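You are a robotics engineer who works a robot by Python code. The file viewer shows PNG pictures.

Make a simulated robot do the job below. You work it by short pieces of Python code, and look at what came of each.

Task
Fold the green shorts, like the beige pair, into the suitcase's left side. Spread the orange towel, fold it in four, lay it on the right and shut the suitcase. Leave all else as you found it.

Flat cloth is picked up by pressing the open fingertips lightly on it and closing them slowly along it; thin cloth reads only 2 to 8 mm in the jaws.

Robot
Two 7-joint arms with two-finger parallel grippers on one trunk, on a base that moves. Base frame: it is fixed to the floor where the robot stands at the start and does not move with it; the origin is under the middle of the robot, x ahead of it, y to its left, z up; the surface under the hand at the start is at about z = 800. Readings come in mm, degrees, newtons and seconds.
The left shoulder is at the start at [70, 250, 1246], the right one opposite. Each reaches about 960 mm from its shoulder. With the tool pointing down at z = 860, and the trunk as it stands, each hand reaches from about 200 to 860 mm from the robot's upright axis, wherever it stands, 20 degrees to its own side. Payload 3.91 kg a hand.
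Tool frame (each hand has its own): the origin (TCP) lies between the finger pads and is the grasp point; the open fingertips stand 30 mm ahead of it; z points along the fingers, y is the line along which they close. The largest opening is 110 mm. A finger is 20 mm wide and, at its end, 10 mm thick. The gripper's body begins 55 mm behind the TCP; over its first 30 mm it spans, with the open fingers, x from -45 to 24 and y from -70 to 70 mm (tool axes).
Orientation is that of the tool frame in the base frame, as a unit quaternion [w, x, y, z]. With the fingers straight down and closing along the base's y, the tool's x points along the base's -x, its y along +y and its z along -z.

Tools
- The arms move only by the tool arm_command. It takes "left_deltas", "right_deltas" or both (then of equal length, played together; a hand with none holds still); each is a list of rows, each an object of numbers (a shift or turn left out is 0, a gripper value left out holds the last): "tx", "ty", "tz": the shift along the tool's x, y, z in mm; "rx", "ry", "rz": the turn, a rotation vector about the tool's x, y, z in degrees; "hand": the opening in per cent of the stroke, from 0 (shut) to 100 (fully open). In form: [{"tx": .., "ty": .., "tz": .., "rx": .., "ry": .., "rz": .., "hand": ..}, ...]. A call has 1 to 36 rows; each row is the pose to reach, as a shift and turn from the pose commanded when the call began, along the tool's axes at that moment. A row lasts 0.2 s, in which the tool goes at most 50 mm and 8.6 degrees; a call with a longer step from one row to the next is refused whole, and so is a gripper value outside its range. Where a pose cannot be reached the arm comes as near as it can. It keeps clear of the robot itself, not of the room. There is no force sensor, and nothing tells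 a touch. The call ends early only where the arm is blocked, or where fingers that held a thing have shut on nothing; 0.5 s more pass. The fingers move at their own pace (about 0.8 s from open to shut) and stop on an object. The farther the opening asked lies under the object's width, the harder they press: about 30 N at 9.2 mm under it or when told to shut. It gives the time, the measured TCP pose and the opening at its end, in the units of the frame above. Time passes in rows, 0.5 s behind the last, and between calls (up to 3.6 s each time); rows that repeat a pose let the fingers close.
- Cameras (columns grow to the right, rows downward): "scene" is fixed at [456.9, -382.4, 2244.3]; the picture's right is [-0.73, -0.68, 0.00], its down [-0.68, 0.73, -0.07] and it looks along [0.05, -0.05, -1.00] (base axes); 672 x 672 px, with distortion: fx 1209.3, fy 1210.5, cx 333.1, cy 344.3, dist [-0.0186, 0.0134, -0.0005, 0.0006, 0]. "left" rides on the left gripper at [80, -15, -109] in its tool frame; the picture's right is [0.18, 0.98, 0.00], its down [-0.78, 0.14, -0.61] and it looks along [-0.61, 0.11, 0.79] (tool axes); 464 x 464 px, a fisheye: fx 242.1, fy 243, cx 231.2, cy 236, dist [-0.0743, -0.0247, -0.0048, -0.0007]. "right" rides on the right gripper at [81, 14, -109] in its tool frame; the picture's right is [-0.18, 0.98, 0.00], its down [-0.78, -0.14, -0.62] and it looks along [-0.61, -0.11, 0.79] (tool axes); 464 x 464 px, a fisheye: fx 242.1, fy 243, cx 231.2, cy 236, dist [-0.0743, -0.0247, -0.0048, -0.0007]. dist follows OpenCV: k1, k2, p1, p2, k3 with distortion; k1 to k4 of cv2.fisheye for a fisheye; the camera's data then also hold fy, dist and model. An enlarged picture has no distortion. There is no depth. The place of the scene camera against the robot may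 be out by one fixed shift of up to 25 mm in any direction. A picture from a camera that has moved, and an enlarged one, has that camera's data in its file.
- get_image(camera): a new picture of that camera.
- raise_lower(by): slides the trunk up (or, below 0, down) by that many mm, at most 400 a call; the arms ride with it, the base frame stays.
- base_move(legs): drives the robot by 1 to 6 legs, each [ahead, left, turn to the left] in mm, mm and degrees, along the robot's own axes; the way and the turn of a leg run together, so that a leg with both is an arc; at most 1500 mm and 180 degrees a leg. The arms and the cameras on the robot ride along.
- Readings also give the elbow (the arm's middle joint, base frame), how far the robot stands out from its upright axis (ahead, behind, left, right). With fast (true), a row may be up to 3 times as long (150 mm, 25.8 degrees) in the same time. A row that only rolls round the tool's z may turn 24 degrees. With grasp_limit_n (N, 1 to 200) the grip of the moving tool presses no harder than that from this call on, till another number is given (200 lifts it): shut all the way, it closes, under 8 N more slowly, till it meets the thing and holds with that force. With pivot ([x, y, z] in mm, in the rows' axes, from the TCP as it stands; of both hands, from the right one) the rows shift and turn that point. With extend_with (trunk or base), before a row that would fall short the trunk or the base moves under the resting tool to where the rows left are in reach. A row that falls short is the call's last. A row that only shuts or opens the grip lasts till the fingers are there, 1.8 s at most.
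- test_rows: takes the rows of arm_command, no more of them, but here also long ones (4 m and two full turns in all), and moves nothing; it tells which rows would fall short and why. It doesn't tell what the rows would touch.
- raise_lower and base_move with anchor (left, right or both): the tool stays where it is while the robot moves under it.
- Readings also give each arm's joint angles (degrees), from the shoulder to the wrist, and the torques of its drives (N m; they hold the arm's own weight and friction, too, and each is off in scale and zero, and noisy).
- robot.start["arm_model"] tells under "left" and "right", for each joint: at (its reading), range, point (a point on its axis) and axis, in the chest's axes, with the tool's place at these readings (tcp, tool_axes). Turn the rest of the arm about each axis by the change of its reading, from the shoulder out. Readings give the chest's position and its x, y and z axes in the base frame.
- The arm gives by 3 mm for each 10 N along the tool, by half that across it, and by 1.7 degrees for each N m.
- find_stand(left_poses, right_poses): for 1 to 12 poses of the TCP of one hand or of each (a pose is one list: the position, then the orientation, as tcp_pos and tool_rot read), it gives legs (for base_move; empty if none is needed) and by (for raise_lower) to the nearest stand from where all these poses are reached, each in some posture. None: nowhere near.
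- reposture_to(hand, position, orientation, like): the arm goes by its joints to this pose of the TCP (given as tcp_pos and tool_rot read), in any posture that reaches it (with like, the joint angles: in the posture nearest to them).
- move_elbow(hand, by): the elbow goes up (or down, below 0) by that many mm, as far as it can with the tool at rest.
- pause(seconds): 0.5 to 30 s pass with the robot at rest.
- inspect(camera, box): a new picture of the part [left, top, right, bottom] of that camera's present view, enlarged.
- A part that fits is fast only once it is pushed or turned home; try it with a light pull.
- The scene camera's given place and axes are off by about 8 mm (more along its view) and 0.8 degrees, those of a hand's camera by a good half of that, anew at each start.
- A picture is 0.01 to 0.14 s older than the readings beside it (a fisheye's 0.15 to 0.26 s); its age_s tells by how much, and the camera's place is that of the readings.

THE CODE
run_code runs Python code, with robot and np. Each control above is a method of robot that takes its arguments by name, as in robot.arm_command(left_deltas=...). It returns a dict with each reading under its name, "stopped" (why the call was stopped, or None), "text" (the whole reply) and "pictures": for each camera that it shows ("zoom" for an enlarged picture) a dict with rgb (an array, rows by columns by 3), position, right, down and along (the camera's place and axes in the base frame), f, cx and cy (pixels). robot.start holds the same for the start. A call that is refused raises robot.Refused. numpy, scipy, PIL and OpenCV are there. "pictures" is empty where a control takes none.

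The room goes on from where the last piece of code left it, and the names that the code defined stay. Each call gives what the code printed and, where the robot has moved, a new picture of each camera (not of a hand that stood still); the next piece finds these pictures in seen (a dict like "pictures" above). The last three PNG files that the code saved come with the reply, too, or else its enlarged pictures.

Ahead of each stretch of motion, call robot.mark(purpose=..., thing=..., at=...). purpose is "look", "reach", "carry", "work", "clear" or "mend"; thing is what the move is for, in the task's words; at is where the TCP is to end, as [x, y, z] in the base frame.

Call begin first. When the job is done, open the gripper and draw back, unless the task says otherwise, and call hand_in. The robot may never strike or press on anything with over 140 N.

Request:
begin()

```text
The code runs in /workdir/runs/start0.
time: 0.0
left_tcp_pos: [562.3, -89.3, 1249.5]
left_tool_rot: [-0.001, -0.003, 1.0, -0.001]
left_gripper_width: 109.9
left_joint angles: [109.9, 4.6, -87.3, 78.0, -71.3, 97.9, -104.6]
left_joint torques: [23.24, 2.19, 8.93, -3.45, 0.06, -0.03, -0.12]
left_elbow: [445.9, 261.9, 1384.0]
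right_tcp_pos: [454.8, -477.0, 1273.4]
right_tool_rot: [0.002, -0.002, 1.0, -0.002]
right_gripper_width: 109.9
right_joint angles: [-6.2, 115.0, 21.8, 106.7, -62.3, 95.6, -155.8]
right_joint torques: [10.97, 15.6, 6.82, -3.51, -0.05, -0.17, 0.02]
right_elbow: [108.1, -610.0, 1419.0]
trunk travel left (down, up): [-681.0, 259.0]
robot x, y, heading: [4.2, -2.7, 0.0]
stands out: [610.0, 290.0, 320.0, 700.0]
chest position: [4.4, -2.4, 1246.1]
chest axes: [[1.0, 0.0, -0.0034], [0.0, 1.0, 0.002], [0.0034, -0.002, 1.0]]
at 0 s; pictures: scene, right, left
```

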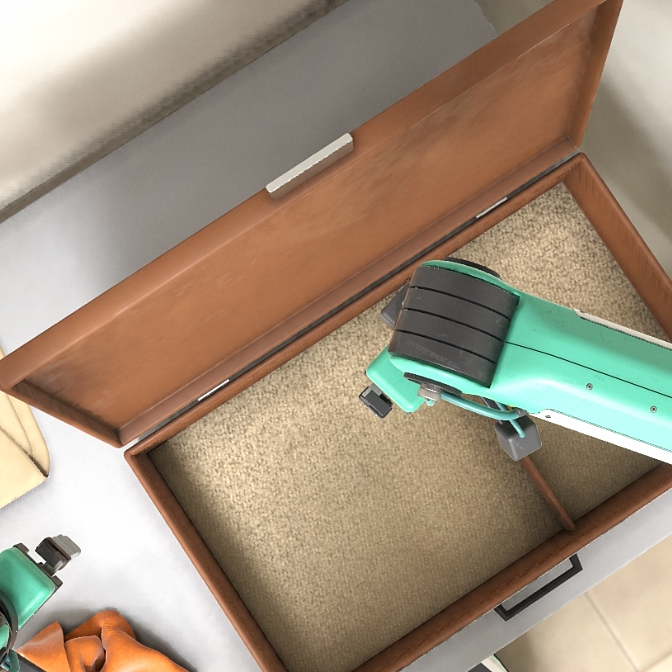

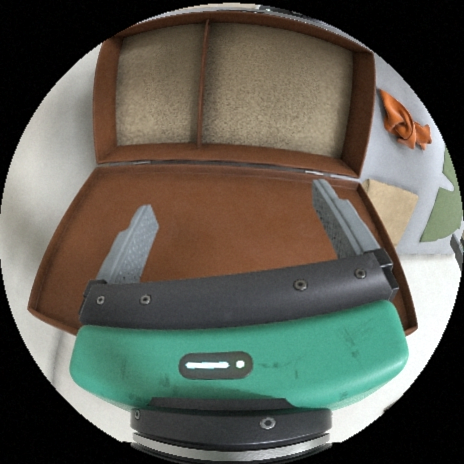

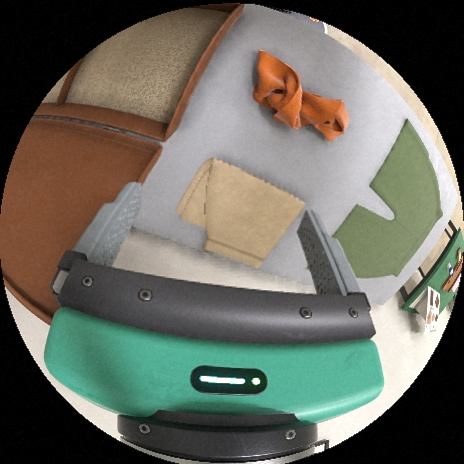

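```python
import numpy as np, cv2, json
from PIL import Image
st=robot.start
print(st.keys())
for k,v in st['pictures'].items():
    print(k,{a:(b if a!='rgb' else b.shape) for a,b in v.items()})
print(st['arm_model'])
print(st['text'])
r=robot.inspect(camera='left',box=[150,100,350,300])
print({a:(b if a!='rgb' else b.shape) for a,b in r['pictures']['zoom'].items()})
r=robot.inspect(camera='left',box=[300,90,464,300])
r=robot.inspect(camera='left',box=[220,20,380,180])
```

```text
dict_keys(['stopped', 'text', 'time', 'left_tcp_pos', 'left_tool_rot', 'left_gripper_width', 'left_joint angles', 'left_joint torques', 'left_elbow', 'right_tcp_pos', 'right_tool_rot', 'right_gripper_width', 'right_joint angles', 'right_joint torques', 'right_elbow', 'trunk travel left (down, up)', 'robot x, y, heading', 'stands out', 'chest position', 'chest axes', 'pictures', 'arm_model'])
scene {'position': array([ 456.9, -382.4, 2244.3]), 'right': array([-0.7294, -0.6841,  0.    ]), 'down': array([-0.6822,  0.7273, -0.0745]), 'along': array([ 0.051 , -0.0544, -0.9972]), 'f': 1209.3, 'cx': 333.1, 'cy': 344.3, 'fy': 1210.5, 'dist': array([-0.0186,  0.0134, -0.0005,  0.0006,  0.    ]), 'model': 'radial', 'age_s': 0.071, 'rgb': (672, 672, 3)}
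right {'position': array([ 374.3, -462.4, 1381.1]), 'right': array([ 0.1742,  0.9847, -0.003 ]), 'down': array([ 0.7736, -0.135 ,  0.6192]), 'along': array([ 0.6093, -0.1102, -0.7853]), 'f': 242.1, 'cx': 231.2, 'cy': 236.0, 'fy': 243.0, 'dist': array([-0.0743, -0.0247, -0.0048, -0.0007]), 'model': 'fisheye', 'age_s': 0.227, 'rgb': (464, 464, 3)}
left {'position': array([ 481.5, -104.1, 1359.1]), 'right': array([-0.1834,  0.983 , -0.0026]), 'down': array([0.7764, 0.1465, 0.613 ]), 'along': array([ 0.603 ,  0.1104, -0.79  ]), 'f': 242.1, 'cx': 231.2, 'cy': 236.0, 'fy': 243.0, 'dist': array([-0.0743, -0.0247, -0.0048, -0.0007]), 'model': 'fisheye', 'age_s': 0.226, 'rgb': (464, 464, 3)}
{'left': {'at': [109.93, 4.62, -87.3, 77.97, -71.3, 97.85, -104.57], 'range': [[-66.0, 170.0], [-23.0, 147.0], [-147.0, 147.0], [2.0, 144.0], [-164.0, 164.0], [-115.0, 115.0], [-172.0, 172.0]], 'point': [[65.7, 176.9, 0.2], [65.7, 252.5, 0.1], [178.0, 262.2, 41.2], [441.3, 265.0, 138.6], [489.3, 157.5, 162.0], [552.9, -83.2, 198.2], [553.2, -83.6, 143.2]], 'axis': [[0.0, -1.0, 0.002], [-0.344, 0.0019, 0.939], [-0.9359, -0.0812, -0.3427], [0.3472, -0.0488, -0.9365], [-0.253, 0.9567, -0.1437], [0.9667, 0.256, 0.0027], [-0.0044, 0.0062, 1.0]], 'slides': [False, False, False, False, False, False, False], 'tcp': [553.8, -84.4, 8.2], 'tool_axes': [[-1.0, -0.0047, -0.0044], [-0.0046, 1.0, -0.0062], [0.0044, -0.0062, -1.0]]}, 'right': {'at': [-6.24, 114.96, 21.8, 106.74, -62.29, 95.63, -155.81], 'range': [[-66.0, 170.0], [-23.0, 147.0], [-147.0, 147.0], [2.0, 144.0], [-164.0, 164.0], [-115.0, 115.0], [-172.0, 172.0]], 'point': [[65.7, -171.9, 0.9], [65.7, -247.5, 1.1], [71.0, -356.2, 51.6], [102.7, -606.7, 174.4], [216.2, -574.4, 196.3], [444.0, -470.9, 222.8], [444.6, -471.3, 167.8]], 'axis': [[0.0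, -1.0, 0.002], [-0.9944, 0.0002, 0.1053], [0.0444, -0.9058, 0.4214], [-0.2807, 0.3935, 0.8754], [0.9053, 0.4114, 0.1053], [-0.4127, 0.9108, -0.0107], [0.011, -0.0067, -0.9999]], 'slides': [False, False, False, False, False, False, False], 'tcp': [446.1, -472.2, 32.8], 'tool_axes': [[-0.9999, -0.0034, -0.011], [-0.0033, 1.0, -0.0067], [0.011, -0.0067, -0.9999]]}}
time: 0.0
left_tcp_pos: [562.3, -89.3, 1249.5]
left_tool_rot: [-0.001, -0.003, 1.0, -0.001]
left_gripper_width: 109.9
left_joint angles: [109.9, 4.6, -87.3, 78.0, -71.3, 97.9, -104.6]
left_joint torques: [23.24, 2.19, 8.93, -3.45, 0.06, -0.03, -0.12]
left_elbow: [445.9, 261.9, 1384.0]
right_tcp_pos: [454.8, -477.0, 1273.4]
right_tool_rot: [0.002, -0.002, 1.0, -0.002]
right_gripper_width: 109.9
right_joint angles: [-6.2, 115.0, 21.8, 106.7, -62.3, 95.6, -155.8]
right_joint torques: [10.97, 15.6, 6.82, -3.51, -0.05, -0.17, 0.02]
right_elbow: [108.1, -610.0, 1419.0]
trunk travel left (down, up): [-681.0, 259.0]
robot x, y, heading: [4.2, -2.7, 0.0]
stands out: [610.0, 290.0, 320.0, 700.0]
chest position: [4.4, -2.4, 1246.1]
chest axes: [[1.0, 0.0, -0.0034], [0.0, 1.0, 0.002], [0.0034, -0.002, 1.0]]
{'position': array([ 481.5, -104.1, 1359.1]), 'right': array([-0.1834,  0.983 , -0.0026]), 'down': array([0.7764, 0.1465, 0.613 ]), 'along': array([ 0.603 ,  0.1104, -0.79  ]), 'f': 429.7, 'cx': 178.3, 'cy': 329.2, 'age_s': 0.226, 'rgb': (464, 464, 3)}
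at 0 s; pictures: 002_zoom.png, 003_zoom.png, 004_zoom.png
```

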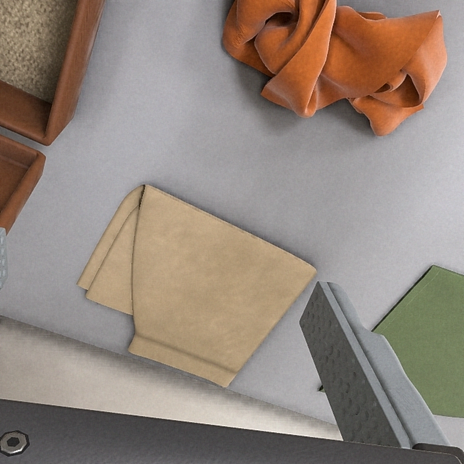

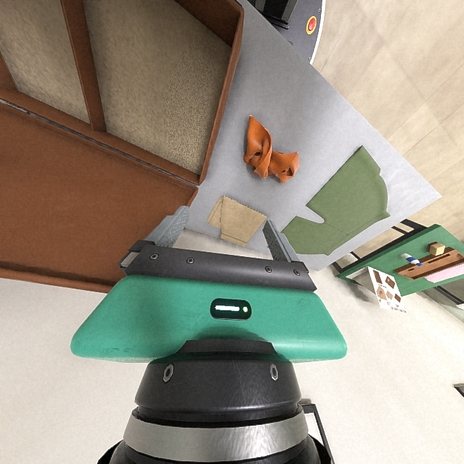

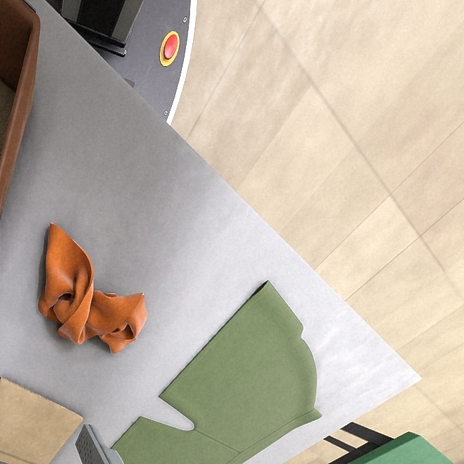

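```python
def proj(cam,P):
    P=np.asarray(P,float); d=P-cam['position']
    R=np.array([cam['right'],cam['down'],cam['along']]); c=d@R.T
    x,y,z=c[...,0],c[...,1],c[...,2]
    fx=cam['f']; fy=cam.get('fy',fx); m=cam.get('model',None)
    if m=='fisheye':
        r=np.hypot(x,y); th=np.arctan2(r,z); k=cam['dist']
        td=th*(1+k[0]*th**2+k[1]*th**4+k[2]*th**6+k[3]*th**8)
        s=td/np.maximum(r,1e-9); u=x*s; v=y*s
        bad=th>1.35
    else:
        u=x/z; v=y/z; bad=z<=1
        if m=='radial':
            k=cam['dist']; r2=u*u+v*v; a=1+k[0]*r2+k[1]*r2**2+k[4]*r2**3
            u,v=u*a+2*k[2]*u*v+k[3]*(r2+2*u*u), v*a+k[2]*(r2+2*v*v)+2*k[3]*u*v
    U=fx*u+cam['cx']; V=fy*v+cam['cy']
    U=np.where(bad,-1e4,U); V=np.where(bad,-1e4,V)
    return np.stack([U,V],-1)
def ray(cam,uv):
    fx=cam['f']; fy=cam.get('fy',fx); m=cam.get('model',None)
    u=(uv[0]-cam['cx'])/fx; v=(uv[1]-cam['cy'])/fy
    if m=='fisheye':
        td=np.hypot(u,v); th=td; k=cam['dist']
        for i in range(30):
            f=th*(1+k[0]*th**2+k[1]*th**4+k[2]*th**6+k[3]*th**8)-td
            df=1+3*k[0]*th**2+5*k[1]*th**4+7*k[2]*th**6+9*k[3]*th**8
            th-=f/df
        c=np.array([np.sin(th)*u/max(td,1e-9),np.sin(th)*v/max(td,1e-9),np.cos(th)])
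    elif m=='radial':
        p=cv2.undistortPoints(np.array([[[uv[0],uv[1]]]],float),np.array([[fx,0,cam['cx']],[0,fy,cam['cy']],[0,0,1]]),np.array(cam['dist']))[0,0]
        c=np.array([p[0],p[1],1])
    else: c=np.array([u,v,1])
    d=c[0]*cam['right']+c[1]*cam['down']+c[2]*cam['along']
    return d/np.linalg.norm(d)
def onz(cam,uv,z=800):
    d=ray(cam,uv); p=cam['position']; return p+d*(z-p[2])/d[2]
def tri(obs):
    A=np.zeros((3,3));b=np.zeros(3)
    for cam,uv in obs:
        d=ray(cam,uv); M=np.eye(3)-np.outer(d,d); A+=M; b+=M@cam['position']
    P=np.linalg.solve(A,b)
    err=[np.linalg.norm(np.cross(P-c['position'],ray(c,uv))) for c,uv in obs]
    return P.round(1),np.round(err,1)
def ortho(cam,xr,yr,z=800,s=1.0,grid=50,fn=None):
    # up = +x, left=+y
    xs=np.arange(xr[1],xr[0],-1/s); ys=np.arange(yr[1],yr[0],-1/s)
    X,Y=np.meshgrid(xs,ys,indexing='ij')
    uv=proj(cam,np.stack([X,Y,np.full_like(X,z)],-1)).astype(np.float32)
    im=cv2.remap(cam['rgb'],uv[...,0],uv[...,1],cv2.INTER_CUBIC)
    im=np.ascontiguousarray(im)
    if grid:
        ov=im.copy()
        for x in range(int(np.ceil(xr[0]/grid))*grid,int(xr[1])+1,grid):
            r=int(round((xr[1]-x)*s)); cv2.line(ov,(0,r),(im.shape[1],r),(0,0,255) if x%(2*grid)==0 else (90,200,255),1)
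        for y in range(int(np.ceil(yr[0]/grid))*grid,int(yr[1])+1,grid):
            c=int(round((yr[1]-y)*s)); cv2.line(ov,(c,0),(c,im.shape[0]),(0,0,255) if y%(2*grid)==0 else (90,200,255),1)
        im=cv2.addWeighted(ov,0.3,im,0.7,0)
        for x in range(int(np.ceil(xr[0]/grid))*grid,int(xr[1])+1,grid):
            if x%(2*grid)==0: cv2.putText(im,str(x),(2,int((xr[1]-x)*s)-2),cv2.FONT_HERSHEY_SIMPLEX,0.4,(255,0,0),1)
        for y in range(int(np.ceil(yr[0]/grid))*grid,int(yr[1])+1,grid):
            if y%(2*grid)==0: cv2.putText(im,str(y),(int((yr[1]-y)*s)+2,12),cv2.FONT_HERSHEY_SIMPLEX,0.4,(255,0,0),1)
    if fn: Image.fromarray(im).save(fn)
    return im
S0=st['pictures']
ortho(S0['left'],(0,1200),(-800,900),s=0.6,fn='o1.png')
ortho(S0['right'],(0,1200),(-1000,700),s=0.6,fn='o2.png')
ortho(S0['scene'],(0,1200),(-1000,200),s=0.75,fn='o3.png')
```

```text
at 0 s; pictures: o1.png, o2.png, o3.png
```

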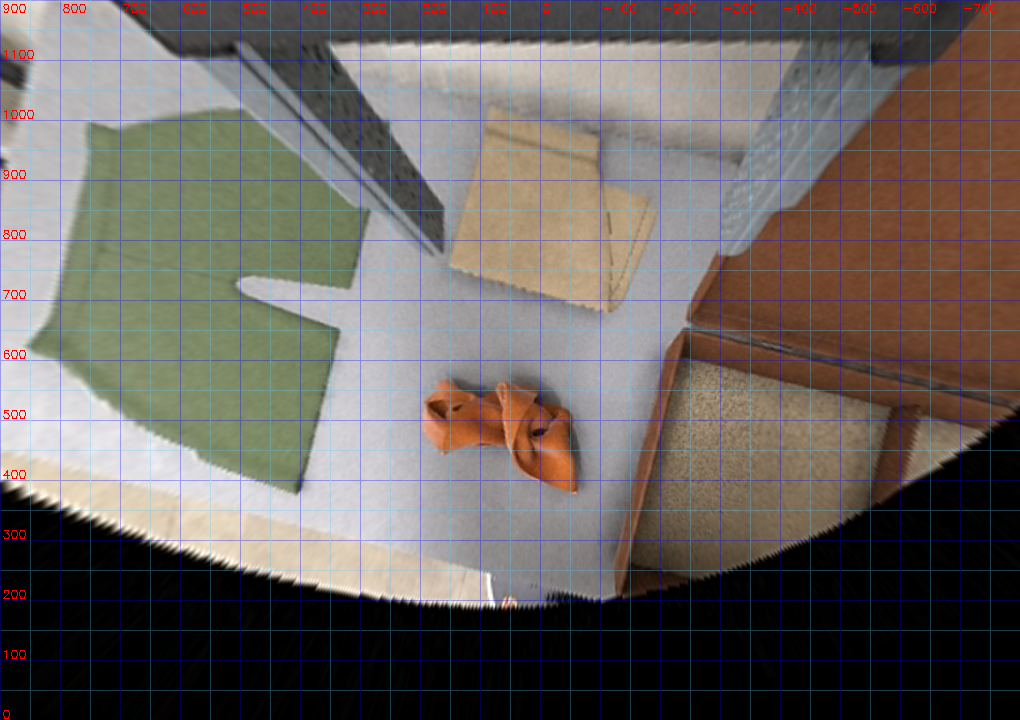

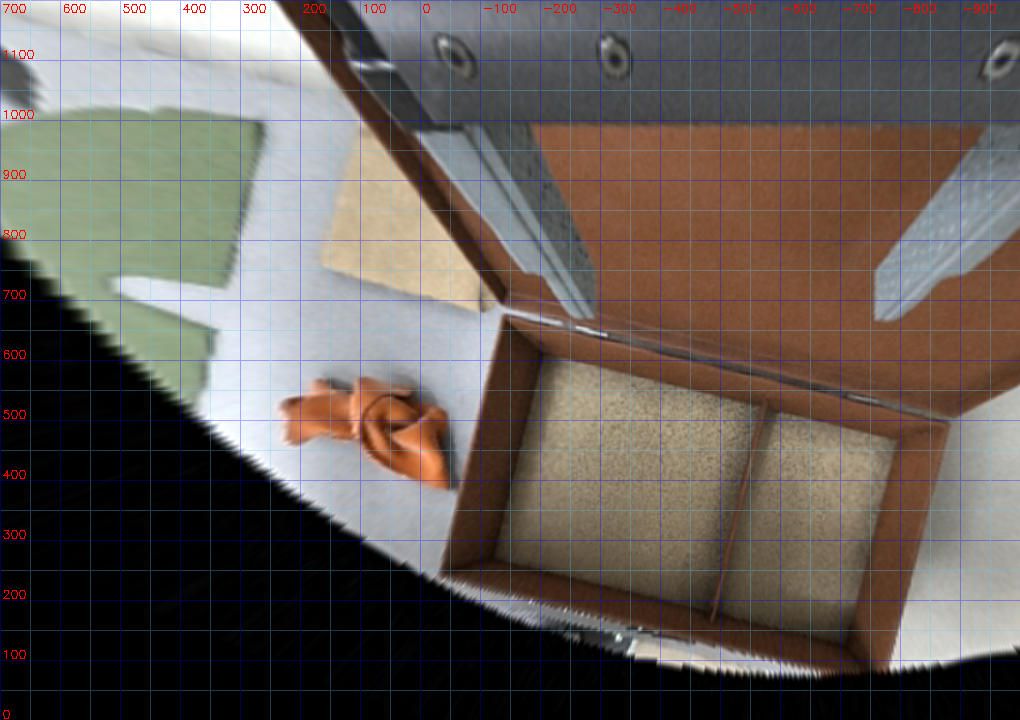

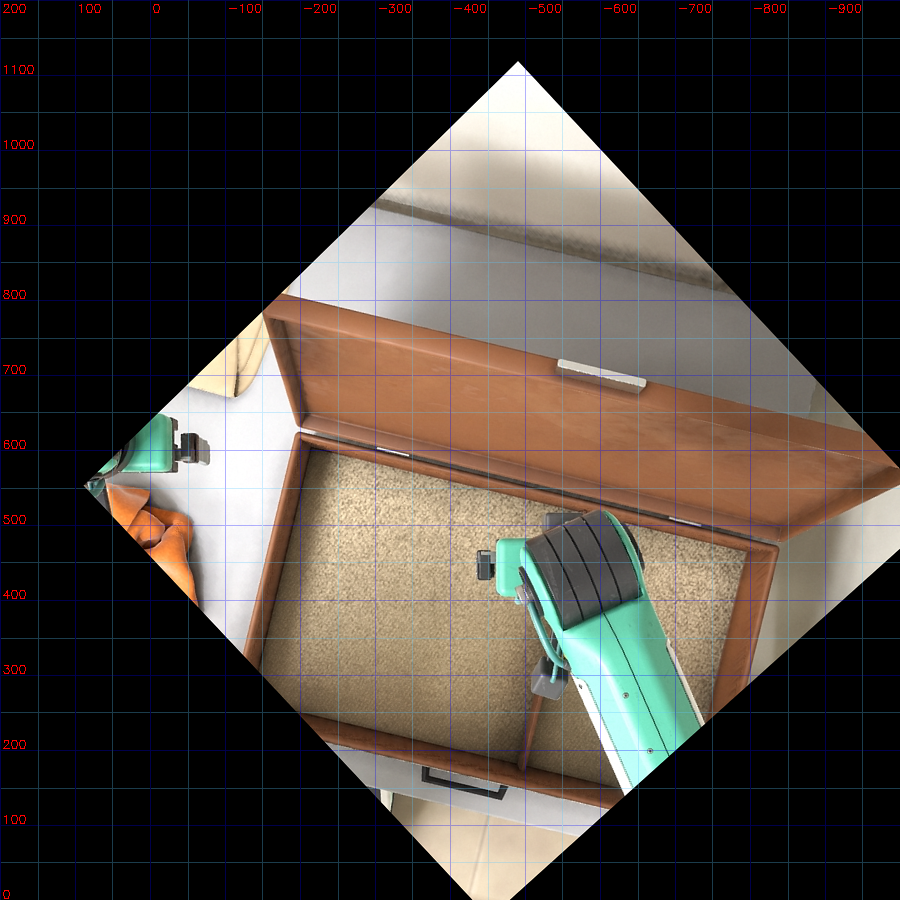

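```python
def zoom(cam,box):
    return robot.inspect(camera=cam,box=[int(b) for b in box])['pictures']['zoom']
def zoom_at(camname,cam,P,half=45):
    uv=proj(cam,P); n=cam['rgb'].shape[0]
    l=int(np.clip(uv[0]-half,0,n-2*half)); t=int(np.clip(uv[1]-half,0,n-2*half))
    return zoom(camname,[l,t,l+2*half,t+2*half])
zb=zoom('left',[170,140,320,290])
ortho(zb,(640,1060),(-240,200),s=2,fn='beige.png')
zg=zoom('left',[320,110,460,290])
ortho(zg,(330,1080),(200,900),s=1.3,fn='green.png')
zt=zoom('left',[240,35,360,155])
ortho(zt,(330,630),(-120,250),s=2.5,fn='towel.png')
```

```text
at 0 s; pictures: beige.png, green.png, towel.png
```

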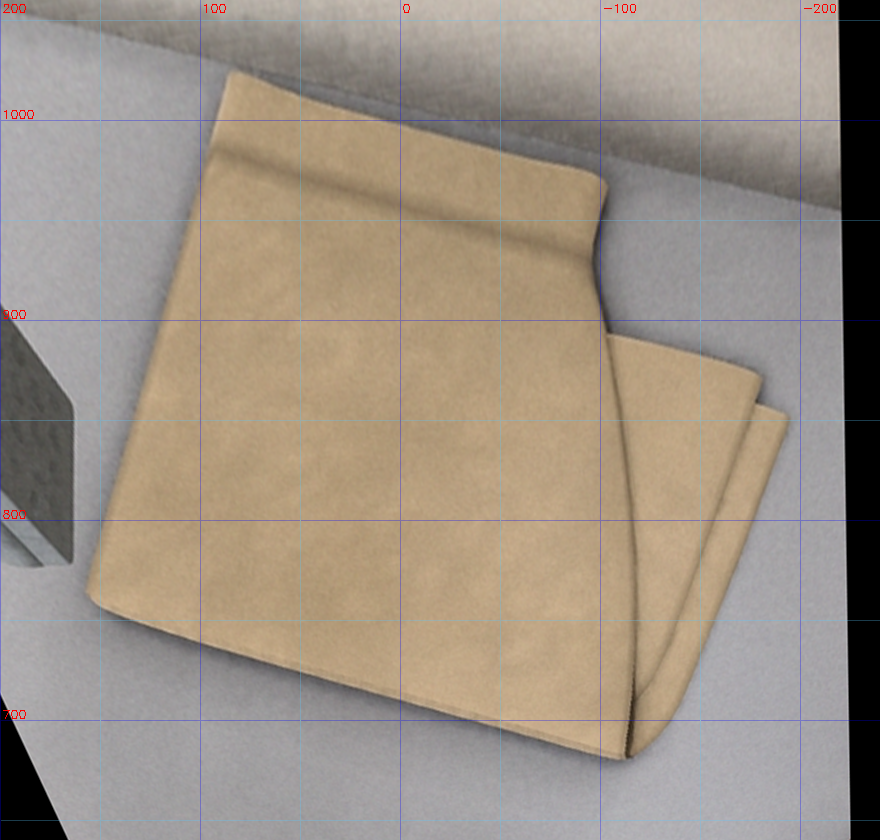

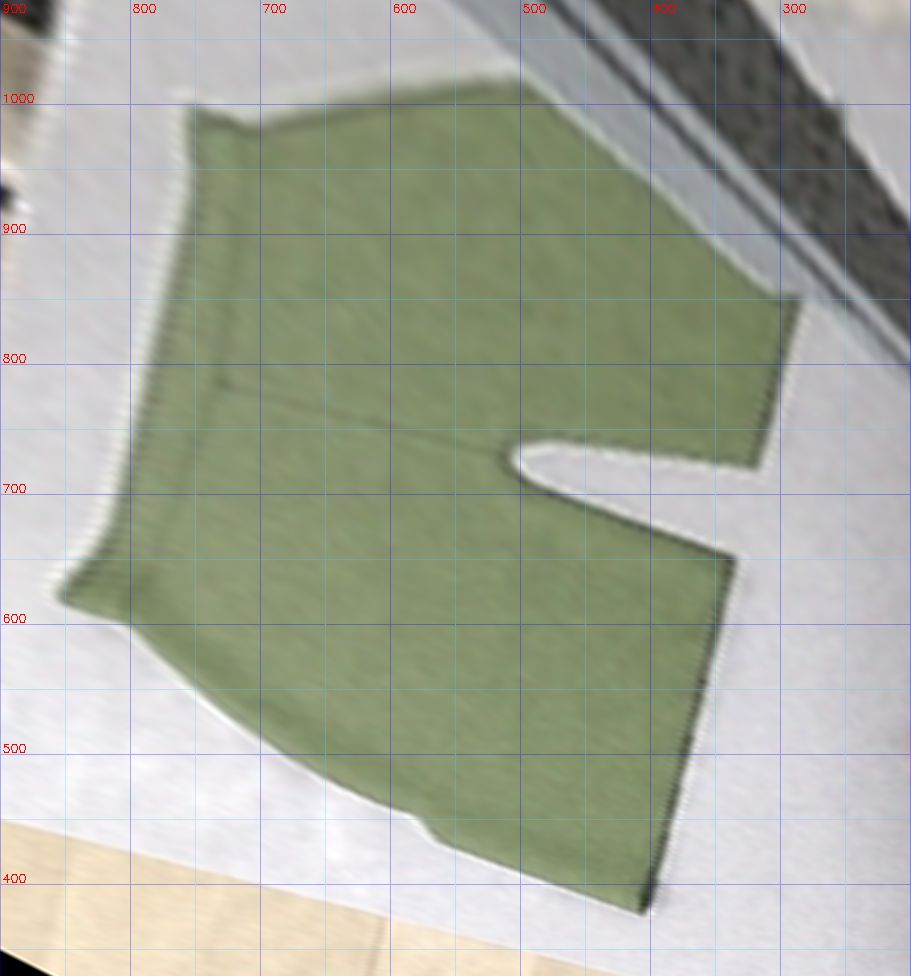

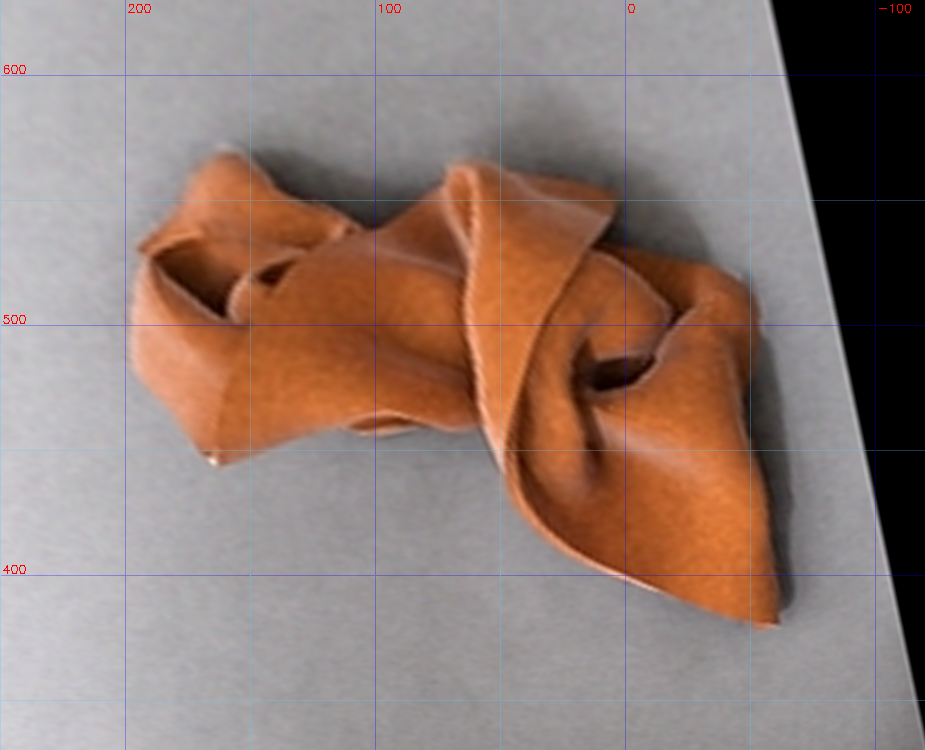

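```python
z1=zoom('left',[400,250,464,340])
zb2=zoom('left',[172,145,252,225])
zb3=zoom('scene',[0,330,170,500])
Image.fromarray(np.hstack([z1['rgb'],zb2['rgb']])).resize((1392,696)).save('a.png')
Image.fromarray(zb3['rgb']).save('b.png')
zr=zoom('right',[350,165,440,255])
Image.fromarray(zr['rgb']).resize((800,800)).save('c.png')
```

```text
at 0 s; pictures: a.png, b.png, c.png
```

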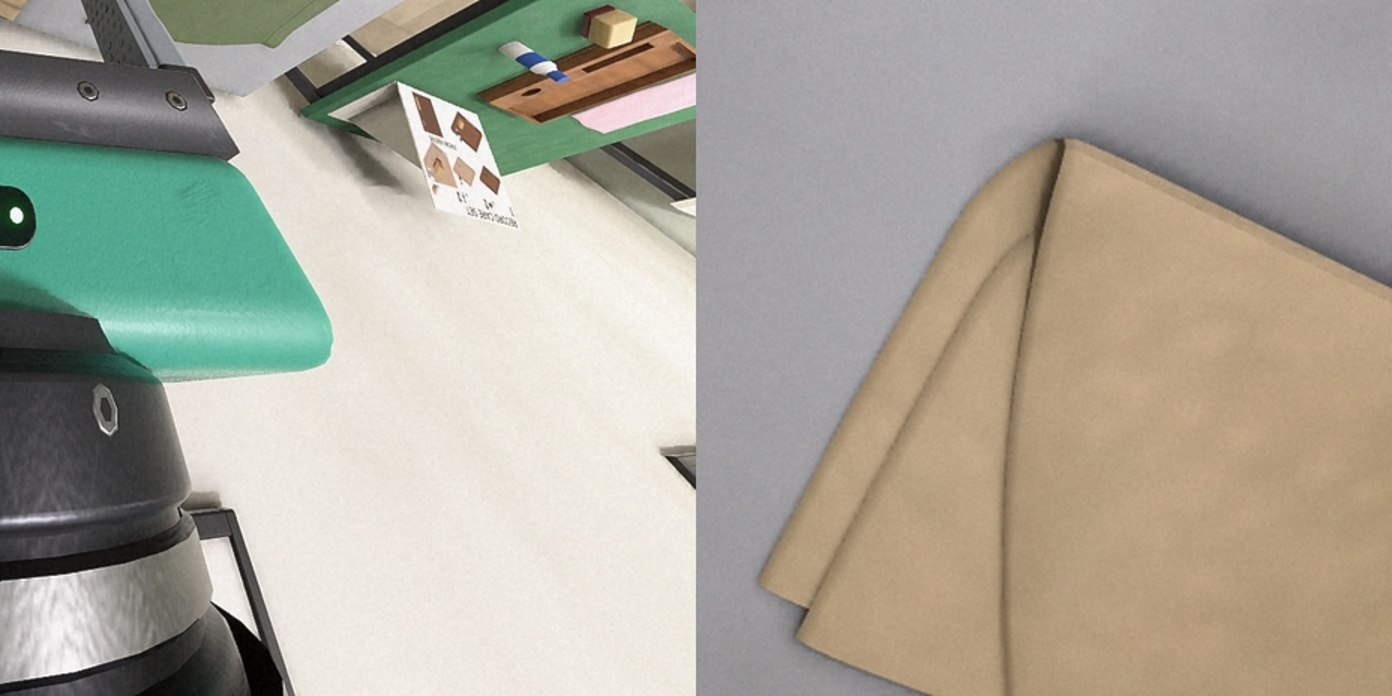

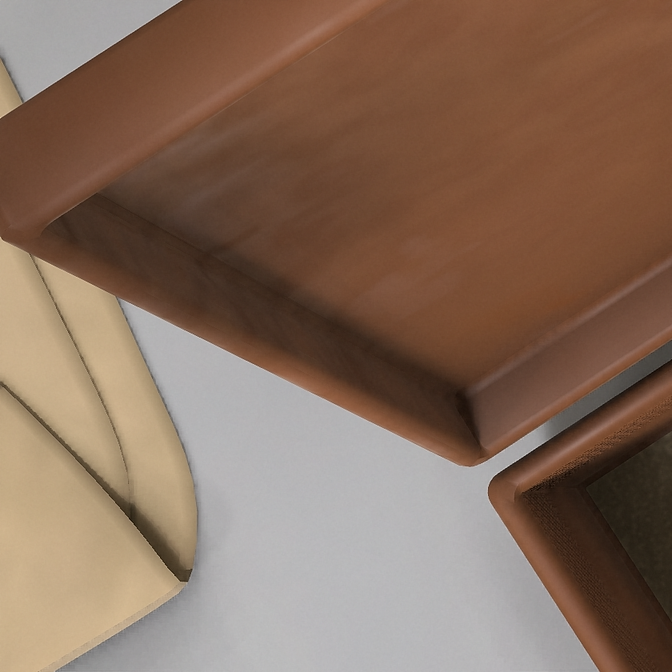

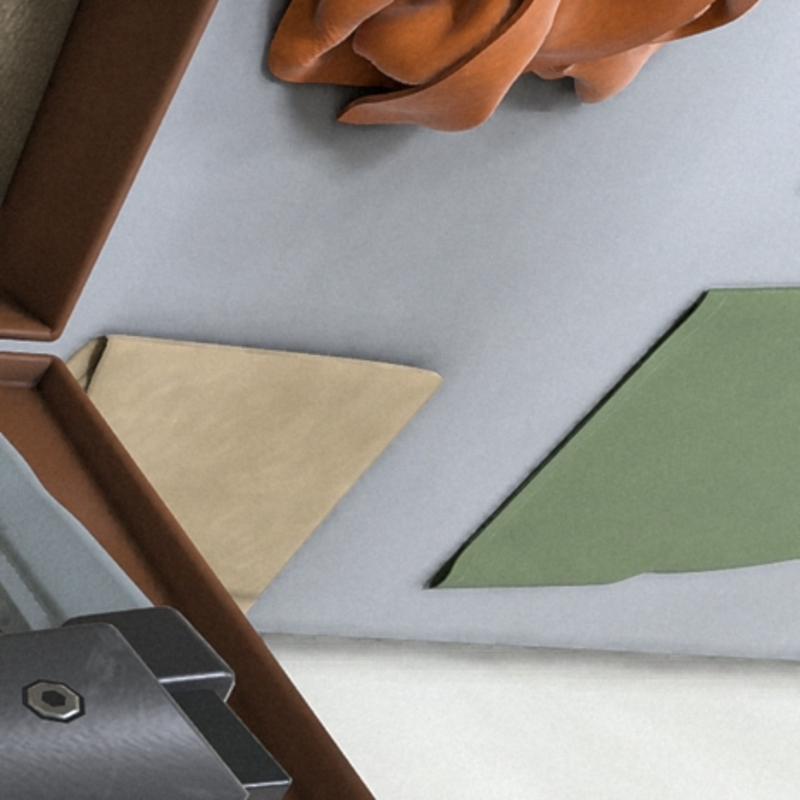

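```python
def gridimg(rgb,scale=2,step=50):
    im=cv2.resize(rgb,None,fx=scale,fy=scale,interpolation=cv2.INTER_CUBIC)
    ov=im.copy()
    for u in range(0,rgb.shape[1],step):
        c=int((u+0.5)*scale); cv2.line(ov,(c,0),(c,im.shape[0]),(0,255,255),1)
    for v in range(0,rgb.shape[0],step):
        c=int((v+0.5)*scale); cv2.line(ov,(0,c),(im.shape[1],c),(0,255,255),1)
    im=cv2.addWeighted(ov,0.25,im,0.75,0)
    for u in range(0,rgb.shape[1],step): cv2.putText(im,str(u),(int(u*scale)+2,12),cv2.FONT_HERSHEY_SIMPLEX,0.45,(255,0,0),1)
    for v in range(0,rgb.shape[0],step): cv2.putText(im,str(v),(2,int(v*scale)+12),cv2.FONT_HERSHEY_SIMPLEX,0.45,(255,0,0),1)
    return im
def save(im,fn): Image.fromarray(im).save(fn)
zrA=zoom('right',[200,5,400,205])
zrB=zoom('right',[60,5,260,205])
save(gridimg(zrA['rgb']),'a.png'); save(gridimg(zrB['rgb']),'b.png')
save(gridimg(S0['scene']['rgb'],scale=1.5),'c.png')
```

```text
at 0 s; pictures: a.png, b.png, c.png
```

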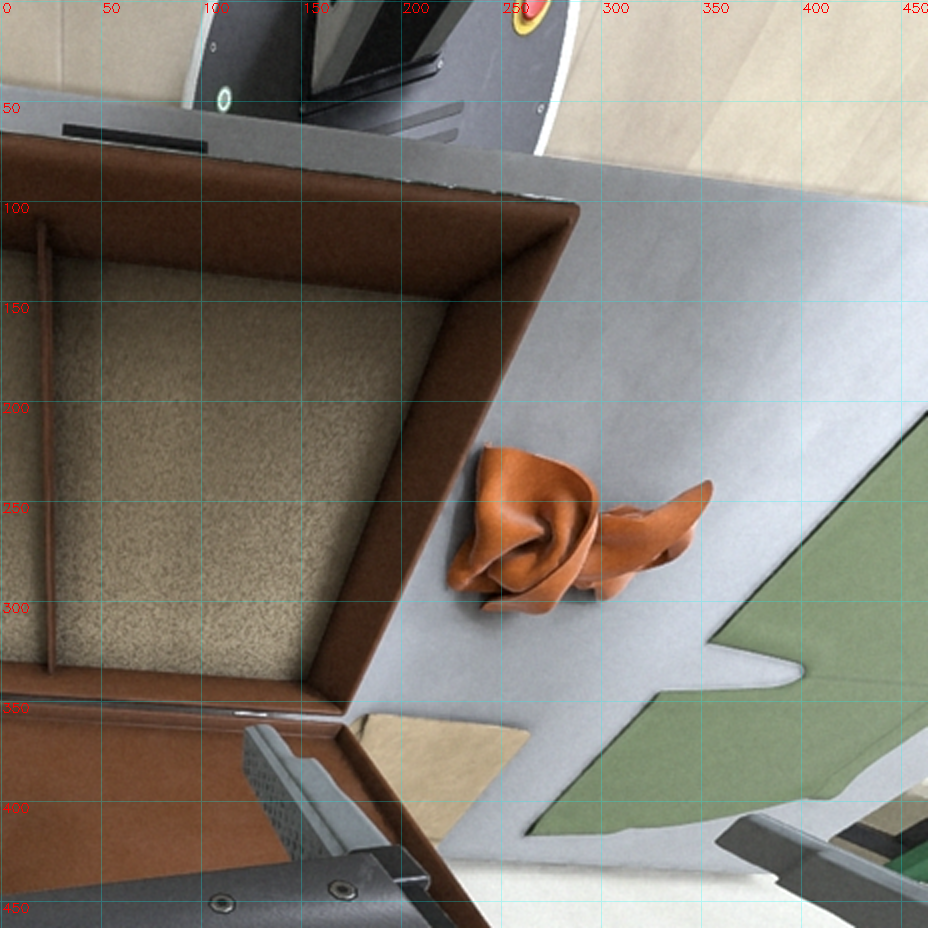

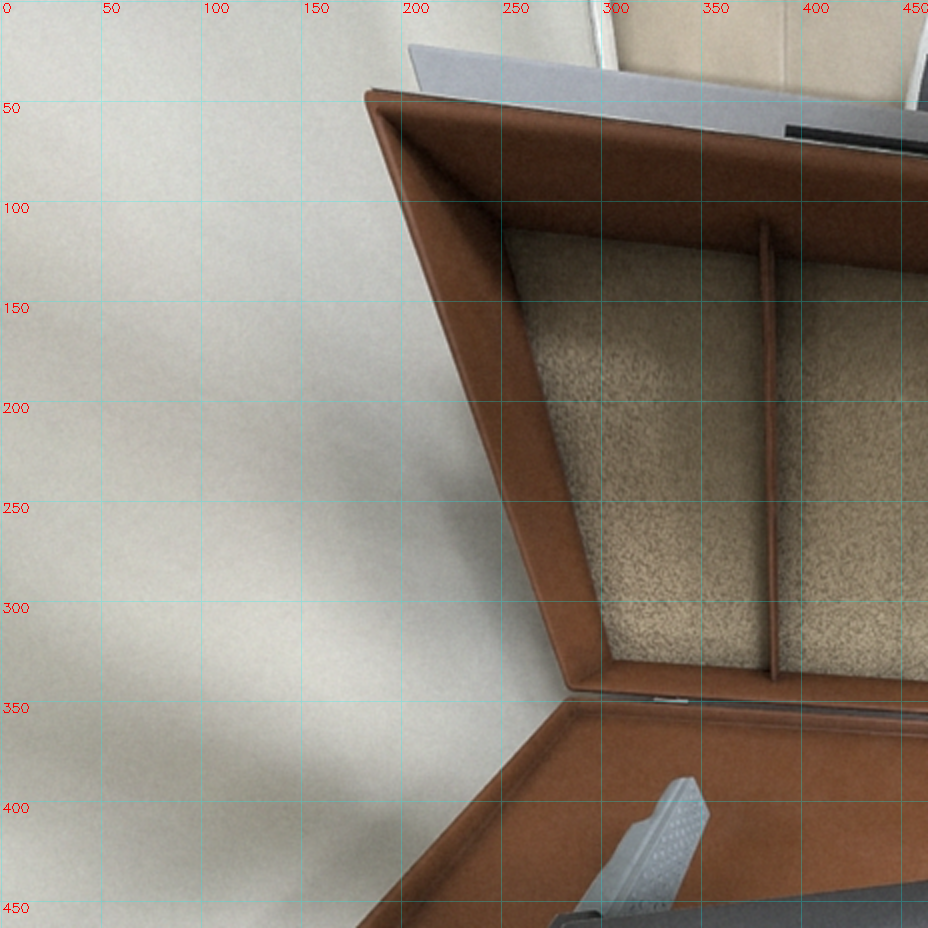

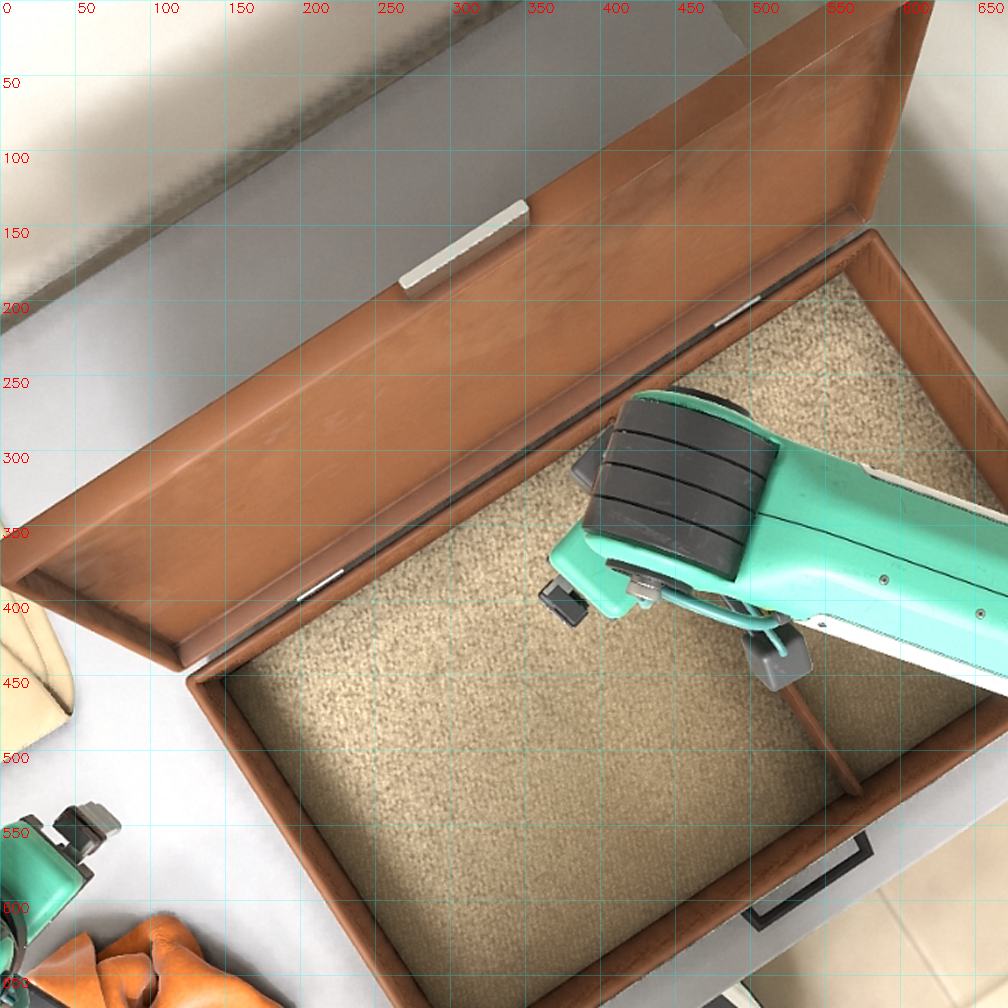

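```python
zlA=zoom('left',[90,5,290,205])
save(gridimg(zlA['rgb']),'a.png')
zlB=zoom('left',[290,100,440,250])
save(gridimg(zlB['rgb']),'b.png')
sc=S0['scene']
print('back-left outer rim',tri([(sc,(124,454)),(zrA,(172,355))]))
print('back-right outer rim',tri([(sc,(583,153)),(zrB,(283,343))]))
print('back-left floor',tri([(sc,(147,451)),(zrA,(151,340))]))
print('back-right floor',tri([(sc,(563,181)),(zrB,(306,329))]))
print('divider front top',tri([(sc,(573,529)),(zrA,(20,110))]))
print('hinge L',tri([(sc,(213,390)),(zrA,(126,356))]))
print('hinge R',tri([(sc,(492,207)),(zrB,(335,349))]))
print('beige corner',tri([(sc,(48,475)),(zrA,(183,356))]))
print('handle',tri([(sc,(506,619)),(zrA,(103,70))]),tri([(sc,(582,568)),(zrA,(31,61))]))
```

```text
back-left outer rim (array([ 606.6, -210.5,  928. ]), array([2.1, 2.1]))
back-right outer rim (array([ 468.5, -803.1,  909.4]), array([0.8, 0.8]))
back-left floor (array([ 602.5, -218.6,  821.4]), array([0.8, 0.8]))
back-right floor (array([ 465. , -794.7,  800.9]), array([2., 2.]))
divider front top (array([ 187.7, -486.3,  868.1]), array([4.2, 4.2]))
hinge L (array([ 582.3, -326.8,  944. ]), array([2.7, 2.7]))
hinge R (array([ 502.5, -686.4,  911.3]), array([2.4, 2.4]))
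beige corner (array([ 667. , -119.4,  825.6]), array([1.1, 1.1]))
handle (array([ 179.5, -362.2,  879.5]), array([4.1, 4.1])) (array([ 151.1, -460.7,  865.7]), array([4.8, 4.8]))
at 0 s; pictures: a.png, b.png
```

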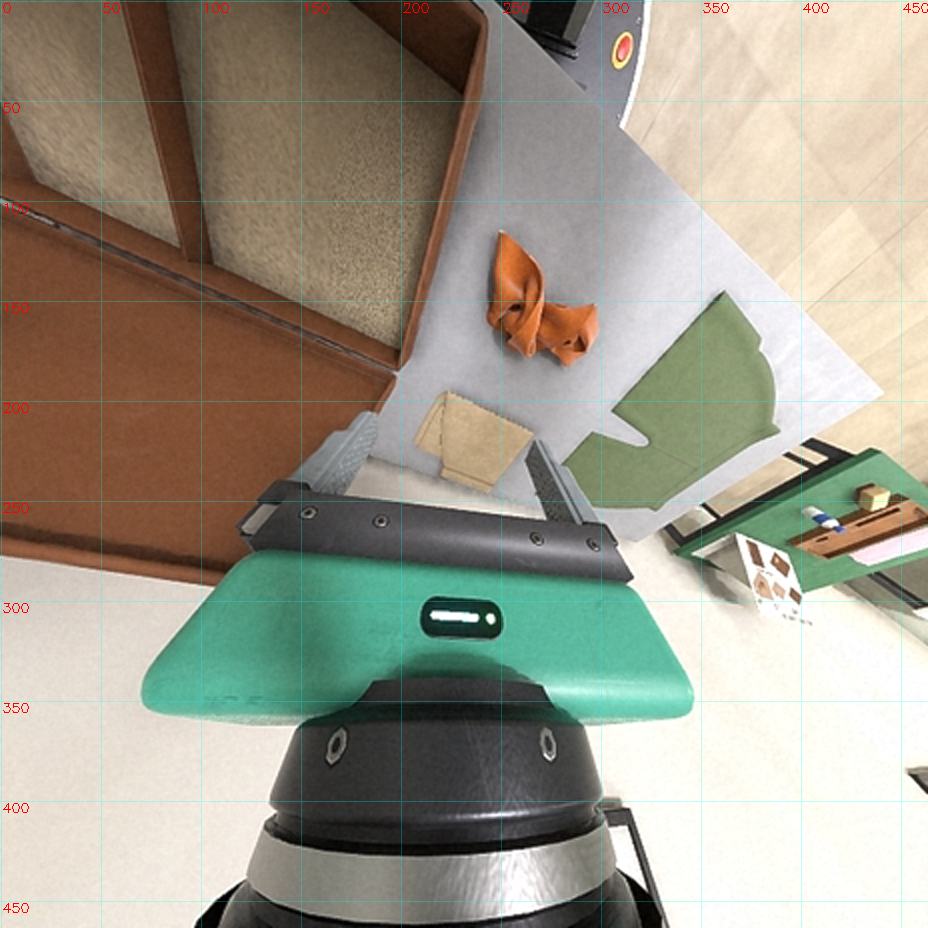

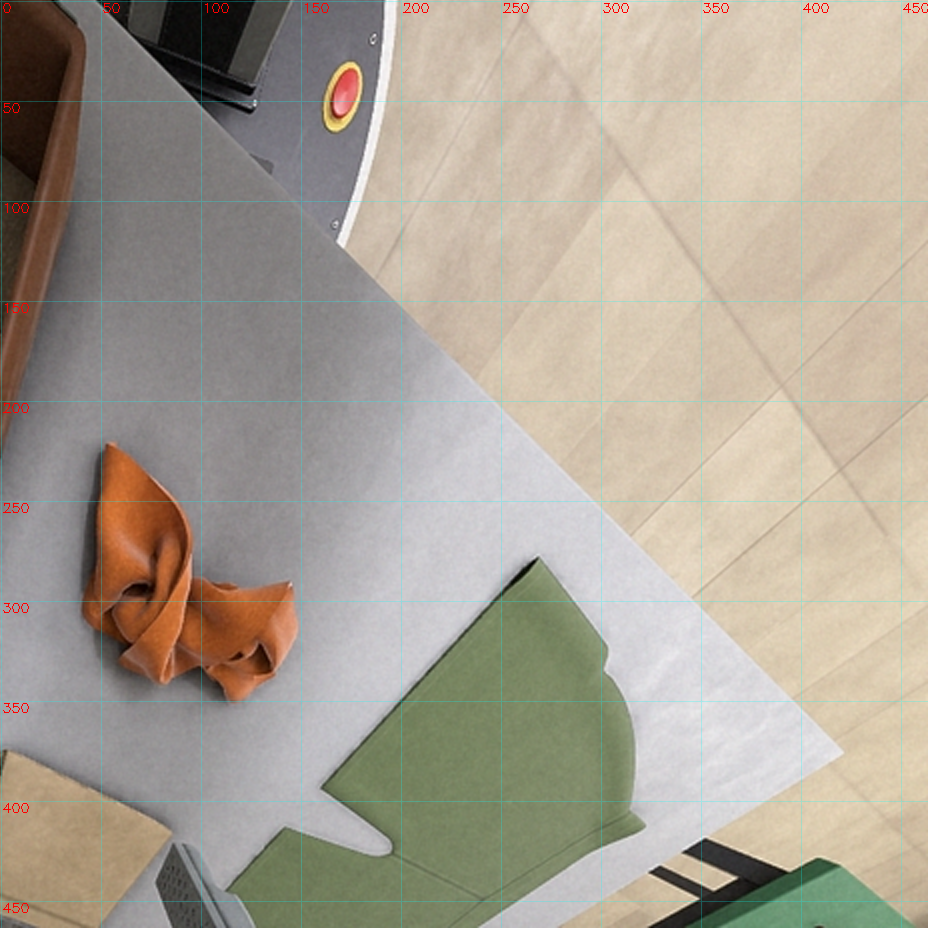

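```python
print('back-left outer rim',tri([(zlA,(200,185)),(zrA,(172,355))]))
print('front-left outer rim',tri([(zlA,(243,9)),(zrA,(289,102))]))
print('divider back top',tri([(zlA,(92,130)),(zrA,(25,335))]))
print('hinge L',tri([(zlA,(162,170)),(zrA,(126,356))]))
print('crotch',tri([(zlB,(195,426)),(zrA,(402,337))]))
print('hem near inner',tri([(zlB,(160,393)),(zrA,(353,320))]))
print('hem far inner',tri([(zlB,(142,413)),(zrA,(329,345))]))
print('towel tip',tri([(zlB,(54,221)),(zrA,(243,221))]))
print('towel tip2',tri([(zlB,(144,291)),(zrA,(354,240))]))
print('towel tip3',tri([(zlB,(60,330)),(zrA,(240,303))]))
print('beige',tri([(zlB,(85,415)),(zrA,(264,365))]))
for n,c,uv in [('table FL corner',zlB,(421,375)),('edge',zlB,(169,123)),('edge',zlB,(48,0)),('table FR',zrB,(203,21)),('edge',zrA,(450,99)),('table BL',zlA,(316,269))]:
    print(n,onz(c,uv).round(0))
```

```text
back-left outer rim (array([ 612.7, -204.2,  918.9]), array([2.8, 2.8]))
front-left outer rim (array([ 265.6, -123.2,  922.2]), array([0.1, 0.1]))
divider back top (array([ 515.9, -562.5,  874.9]), array([4.7, 4.7]))
hinge L (array([ 581.7, -324.9,  944.4]), array([1.1, 1.1]))
crotch (array([724.2, 497.8, 811.7]), array([1.7, 1.7]))
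hem near inner (array([647.8, 329.1, 807.8]), array([0.5, 0.5]))
hem far inner (array([716.3, 315.1, 806. ]), array([0.5, 0.5]))
towel tip (array([381.6, -59.9, 816.5]), array([0.9, 0.9]))
towel tip2 (array([448.6, 128.6, 871.5]), array([0.7, 0.7]))
towel tip3 (array([548.4,   4.8, 808.1]), array([0.4, 0.4]))
beige (array([747.6, 143.8, 817.3]), array([1.8, 1.8]))
table FL corner [474. 995. 800.]
edge [246.  86. 800.]
edge [ 193. -122.  800.]
table FR [  45. -722.  800.]
edge [281. 232. 800.]
table BL [1181.  786.  800.]
at 0 s; pictures: none, as the robot has not moved
```

```python
import time
print('col screw',tri([(zlB,(126,52)),(zrA,(219,32))]))
print('base screw',tri([(zlB,(167,112)),(zrA,(270,54))]))
print('estop',tri([(zlB,(172,46)),(zrA,(266,5))]))
zc=zoom('right',[200,0,300,60]); 
zc2=zoom('left',[240,0,340,60])
save(np.hstack([gridimg(zc['rgb'],1.5),gridimg(zc2['rgb'],1.5)]) if zc['rgb'].shape==zc2['rgb'].shape else zc['rgb'],'a.png')
from scipy.spatial.transform import Rotation as Rot, Slerp
TH=np.radians(-14.0)
RT=Rot.from_euler('z',TH).as_matrix()   # table axes in base
def T2B(p): return RT@np.asarray(p,float)
def B2T(p): return RT.T@np.asarray(p,float)
def q2R(q): return Rot.from_quat([q[1],q[2],q[3],q[0]]).as_matrix()
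def R2q(R):
    q=Rot.from_matrix(R).as_quat(); return [float(q[3]),float(q[0]),float(q[1]),float(q[2])]
def camT(cam):
    c=dict(cam)
    for k in ['position','right','down','along']: c[k]=B2T(cam[k])
    return c
ortho(camT(zg),(200,980),(420,1100),s=1.2,fn='b.png')
zg2=zoom('right',[370,110,464,260])
ortho(camT(zg2),(200,980),(420,1100),s=1.2,fn='c.png')
```

```text
col screw (array([-38.7,  79.5, 301.9]), array([0.5, 0.5]))
base screw (array([ 18.9, 241. , 294.9]), array([0.9, 0.9]))
estop (array([-56.1, 186.9, 313.6]), array([5.8, 5.8]))
at 0 s; pictures: a.png, b.png, c.png
```

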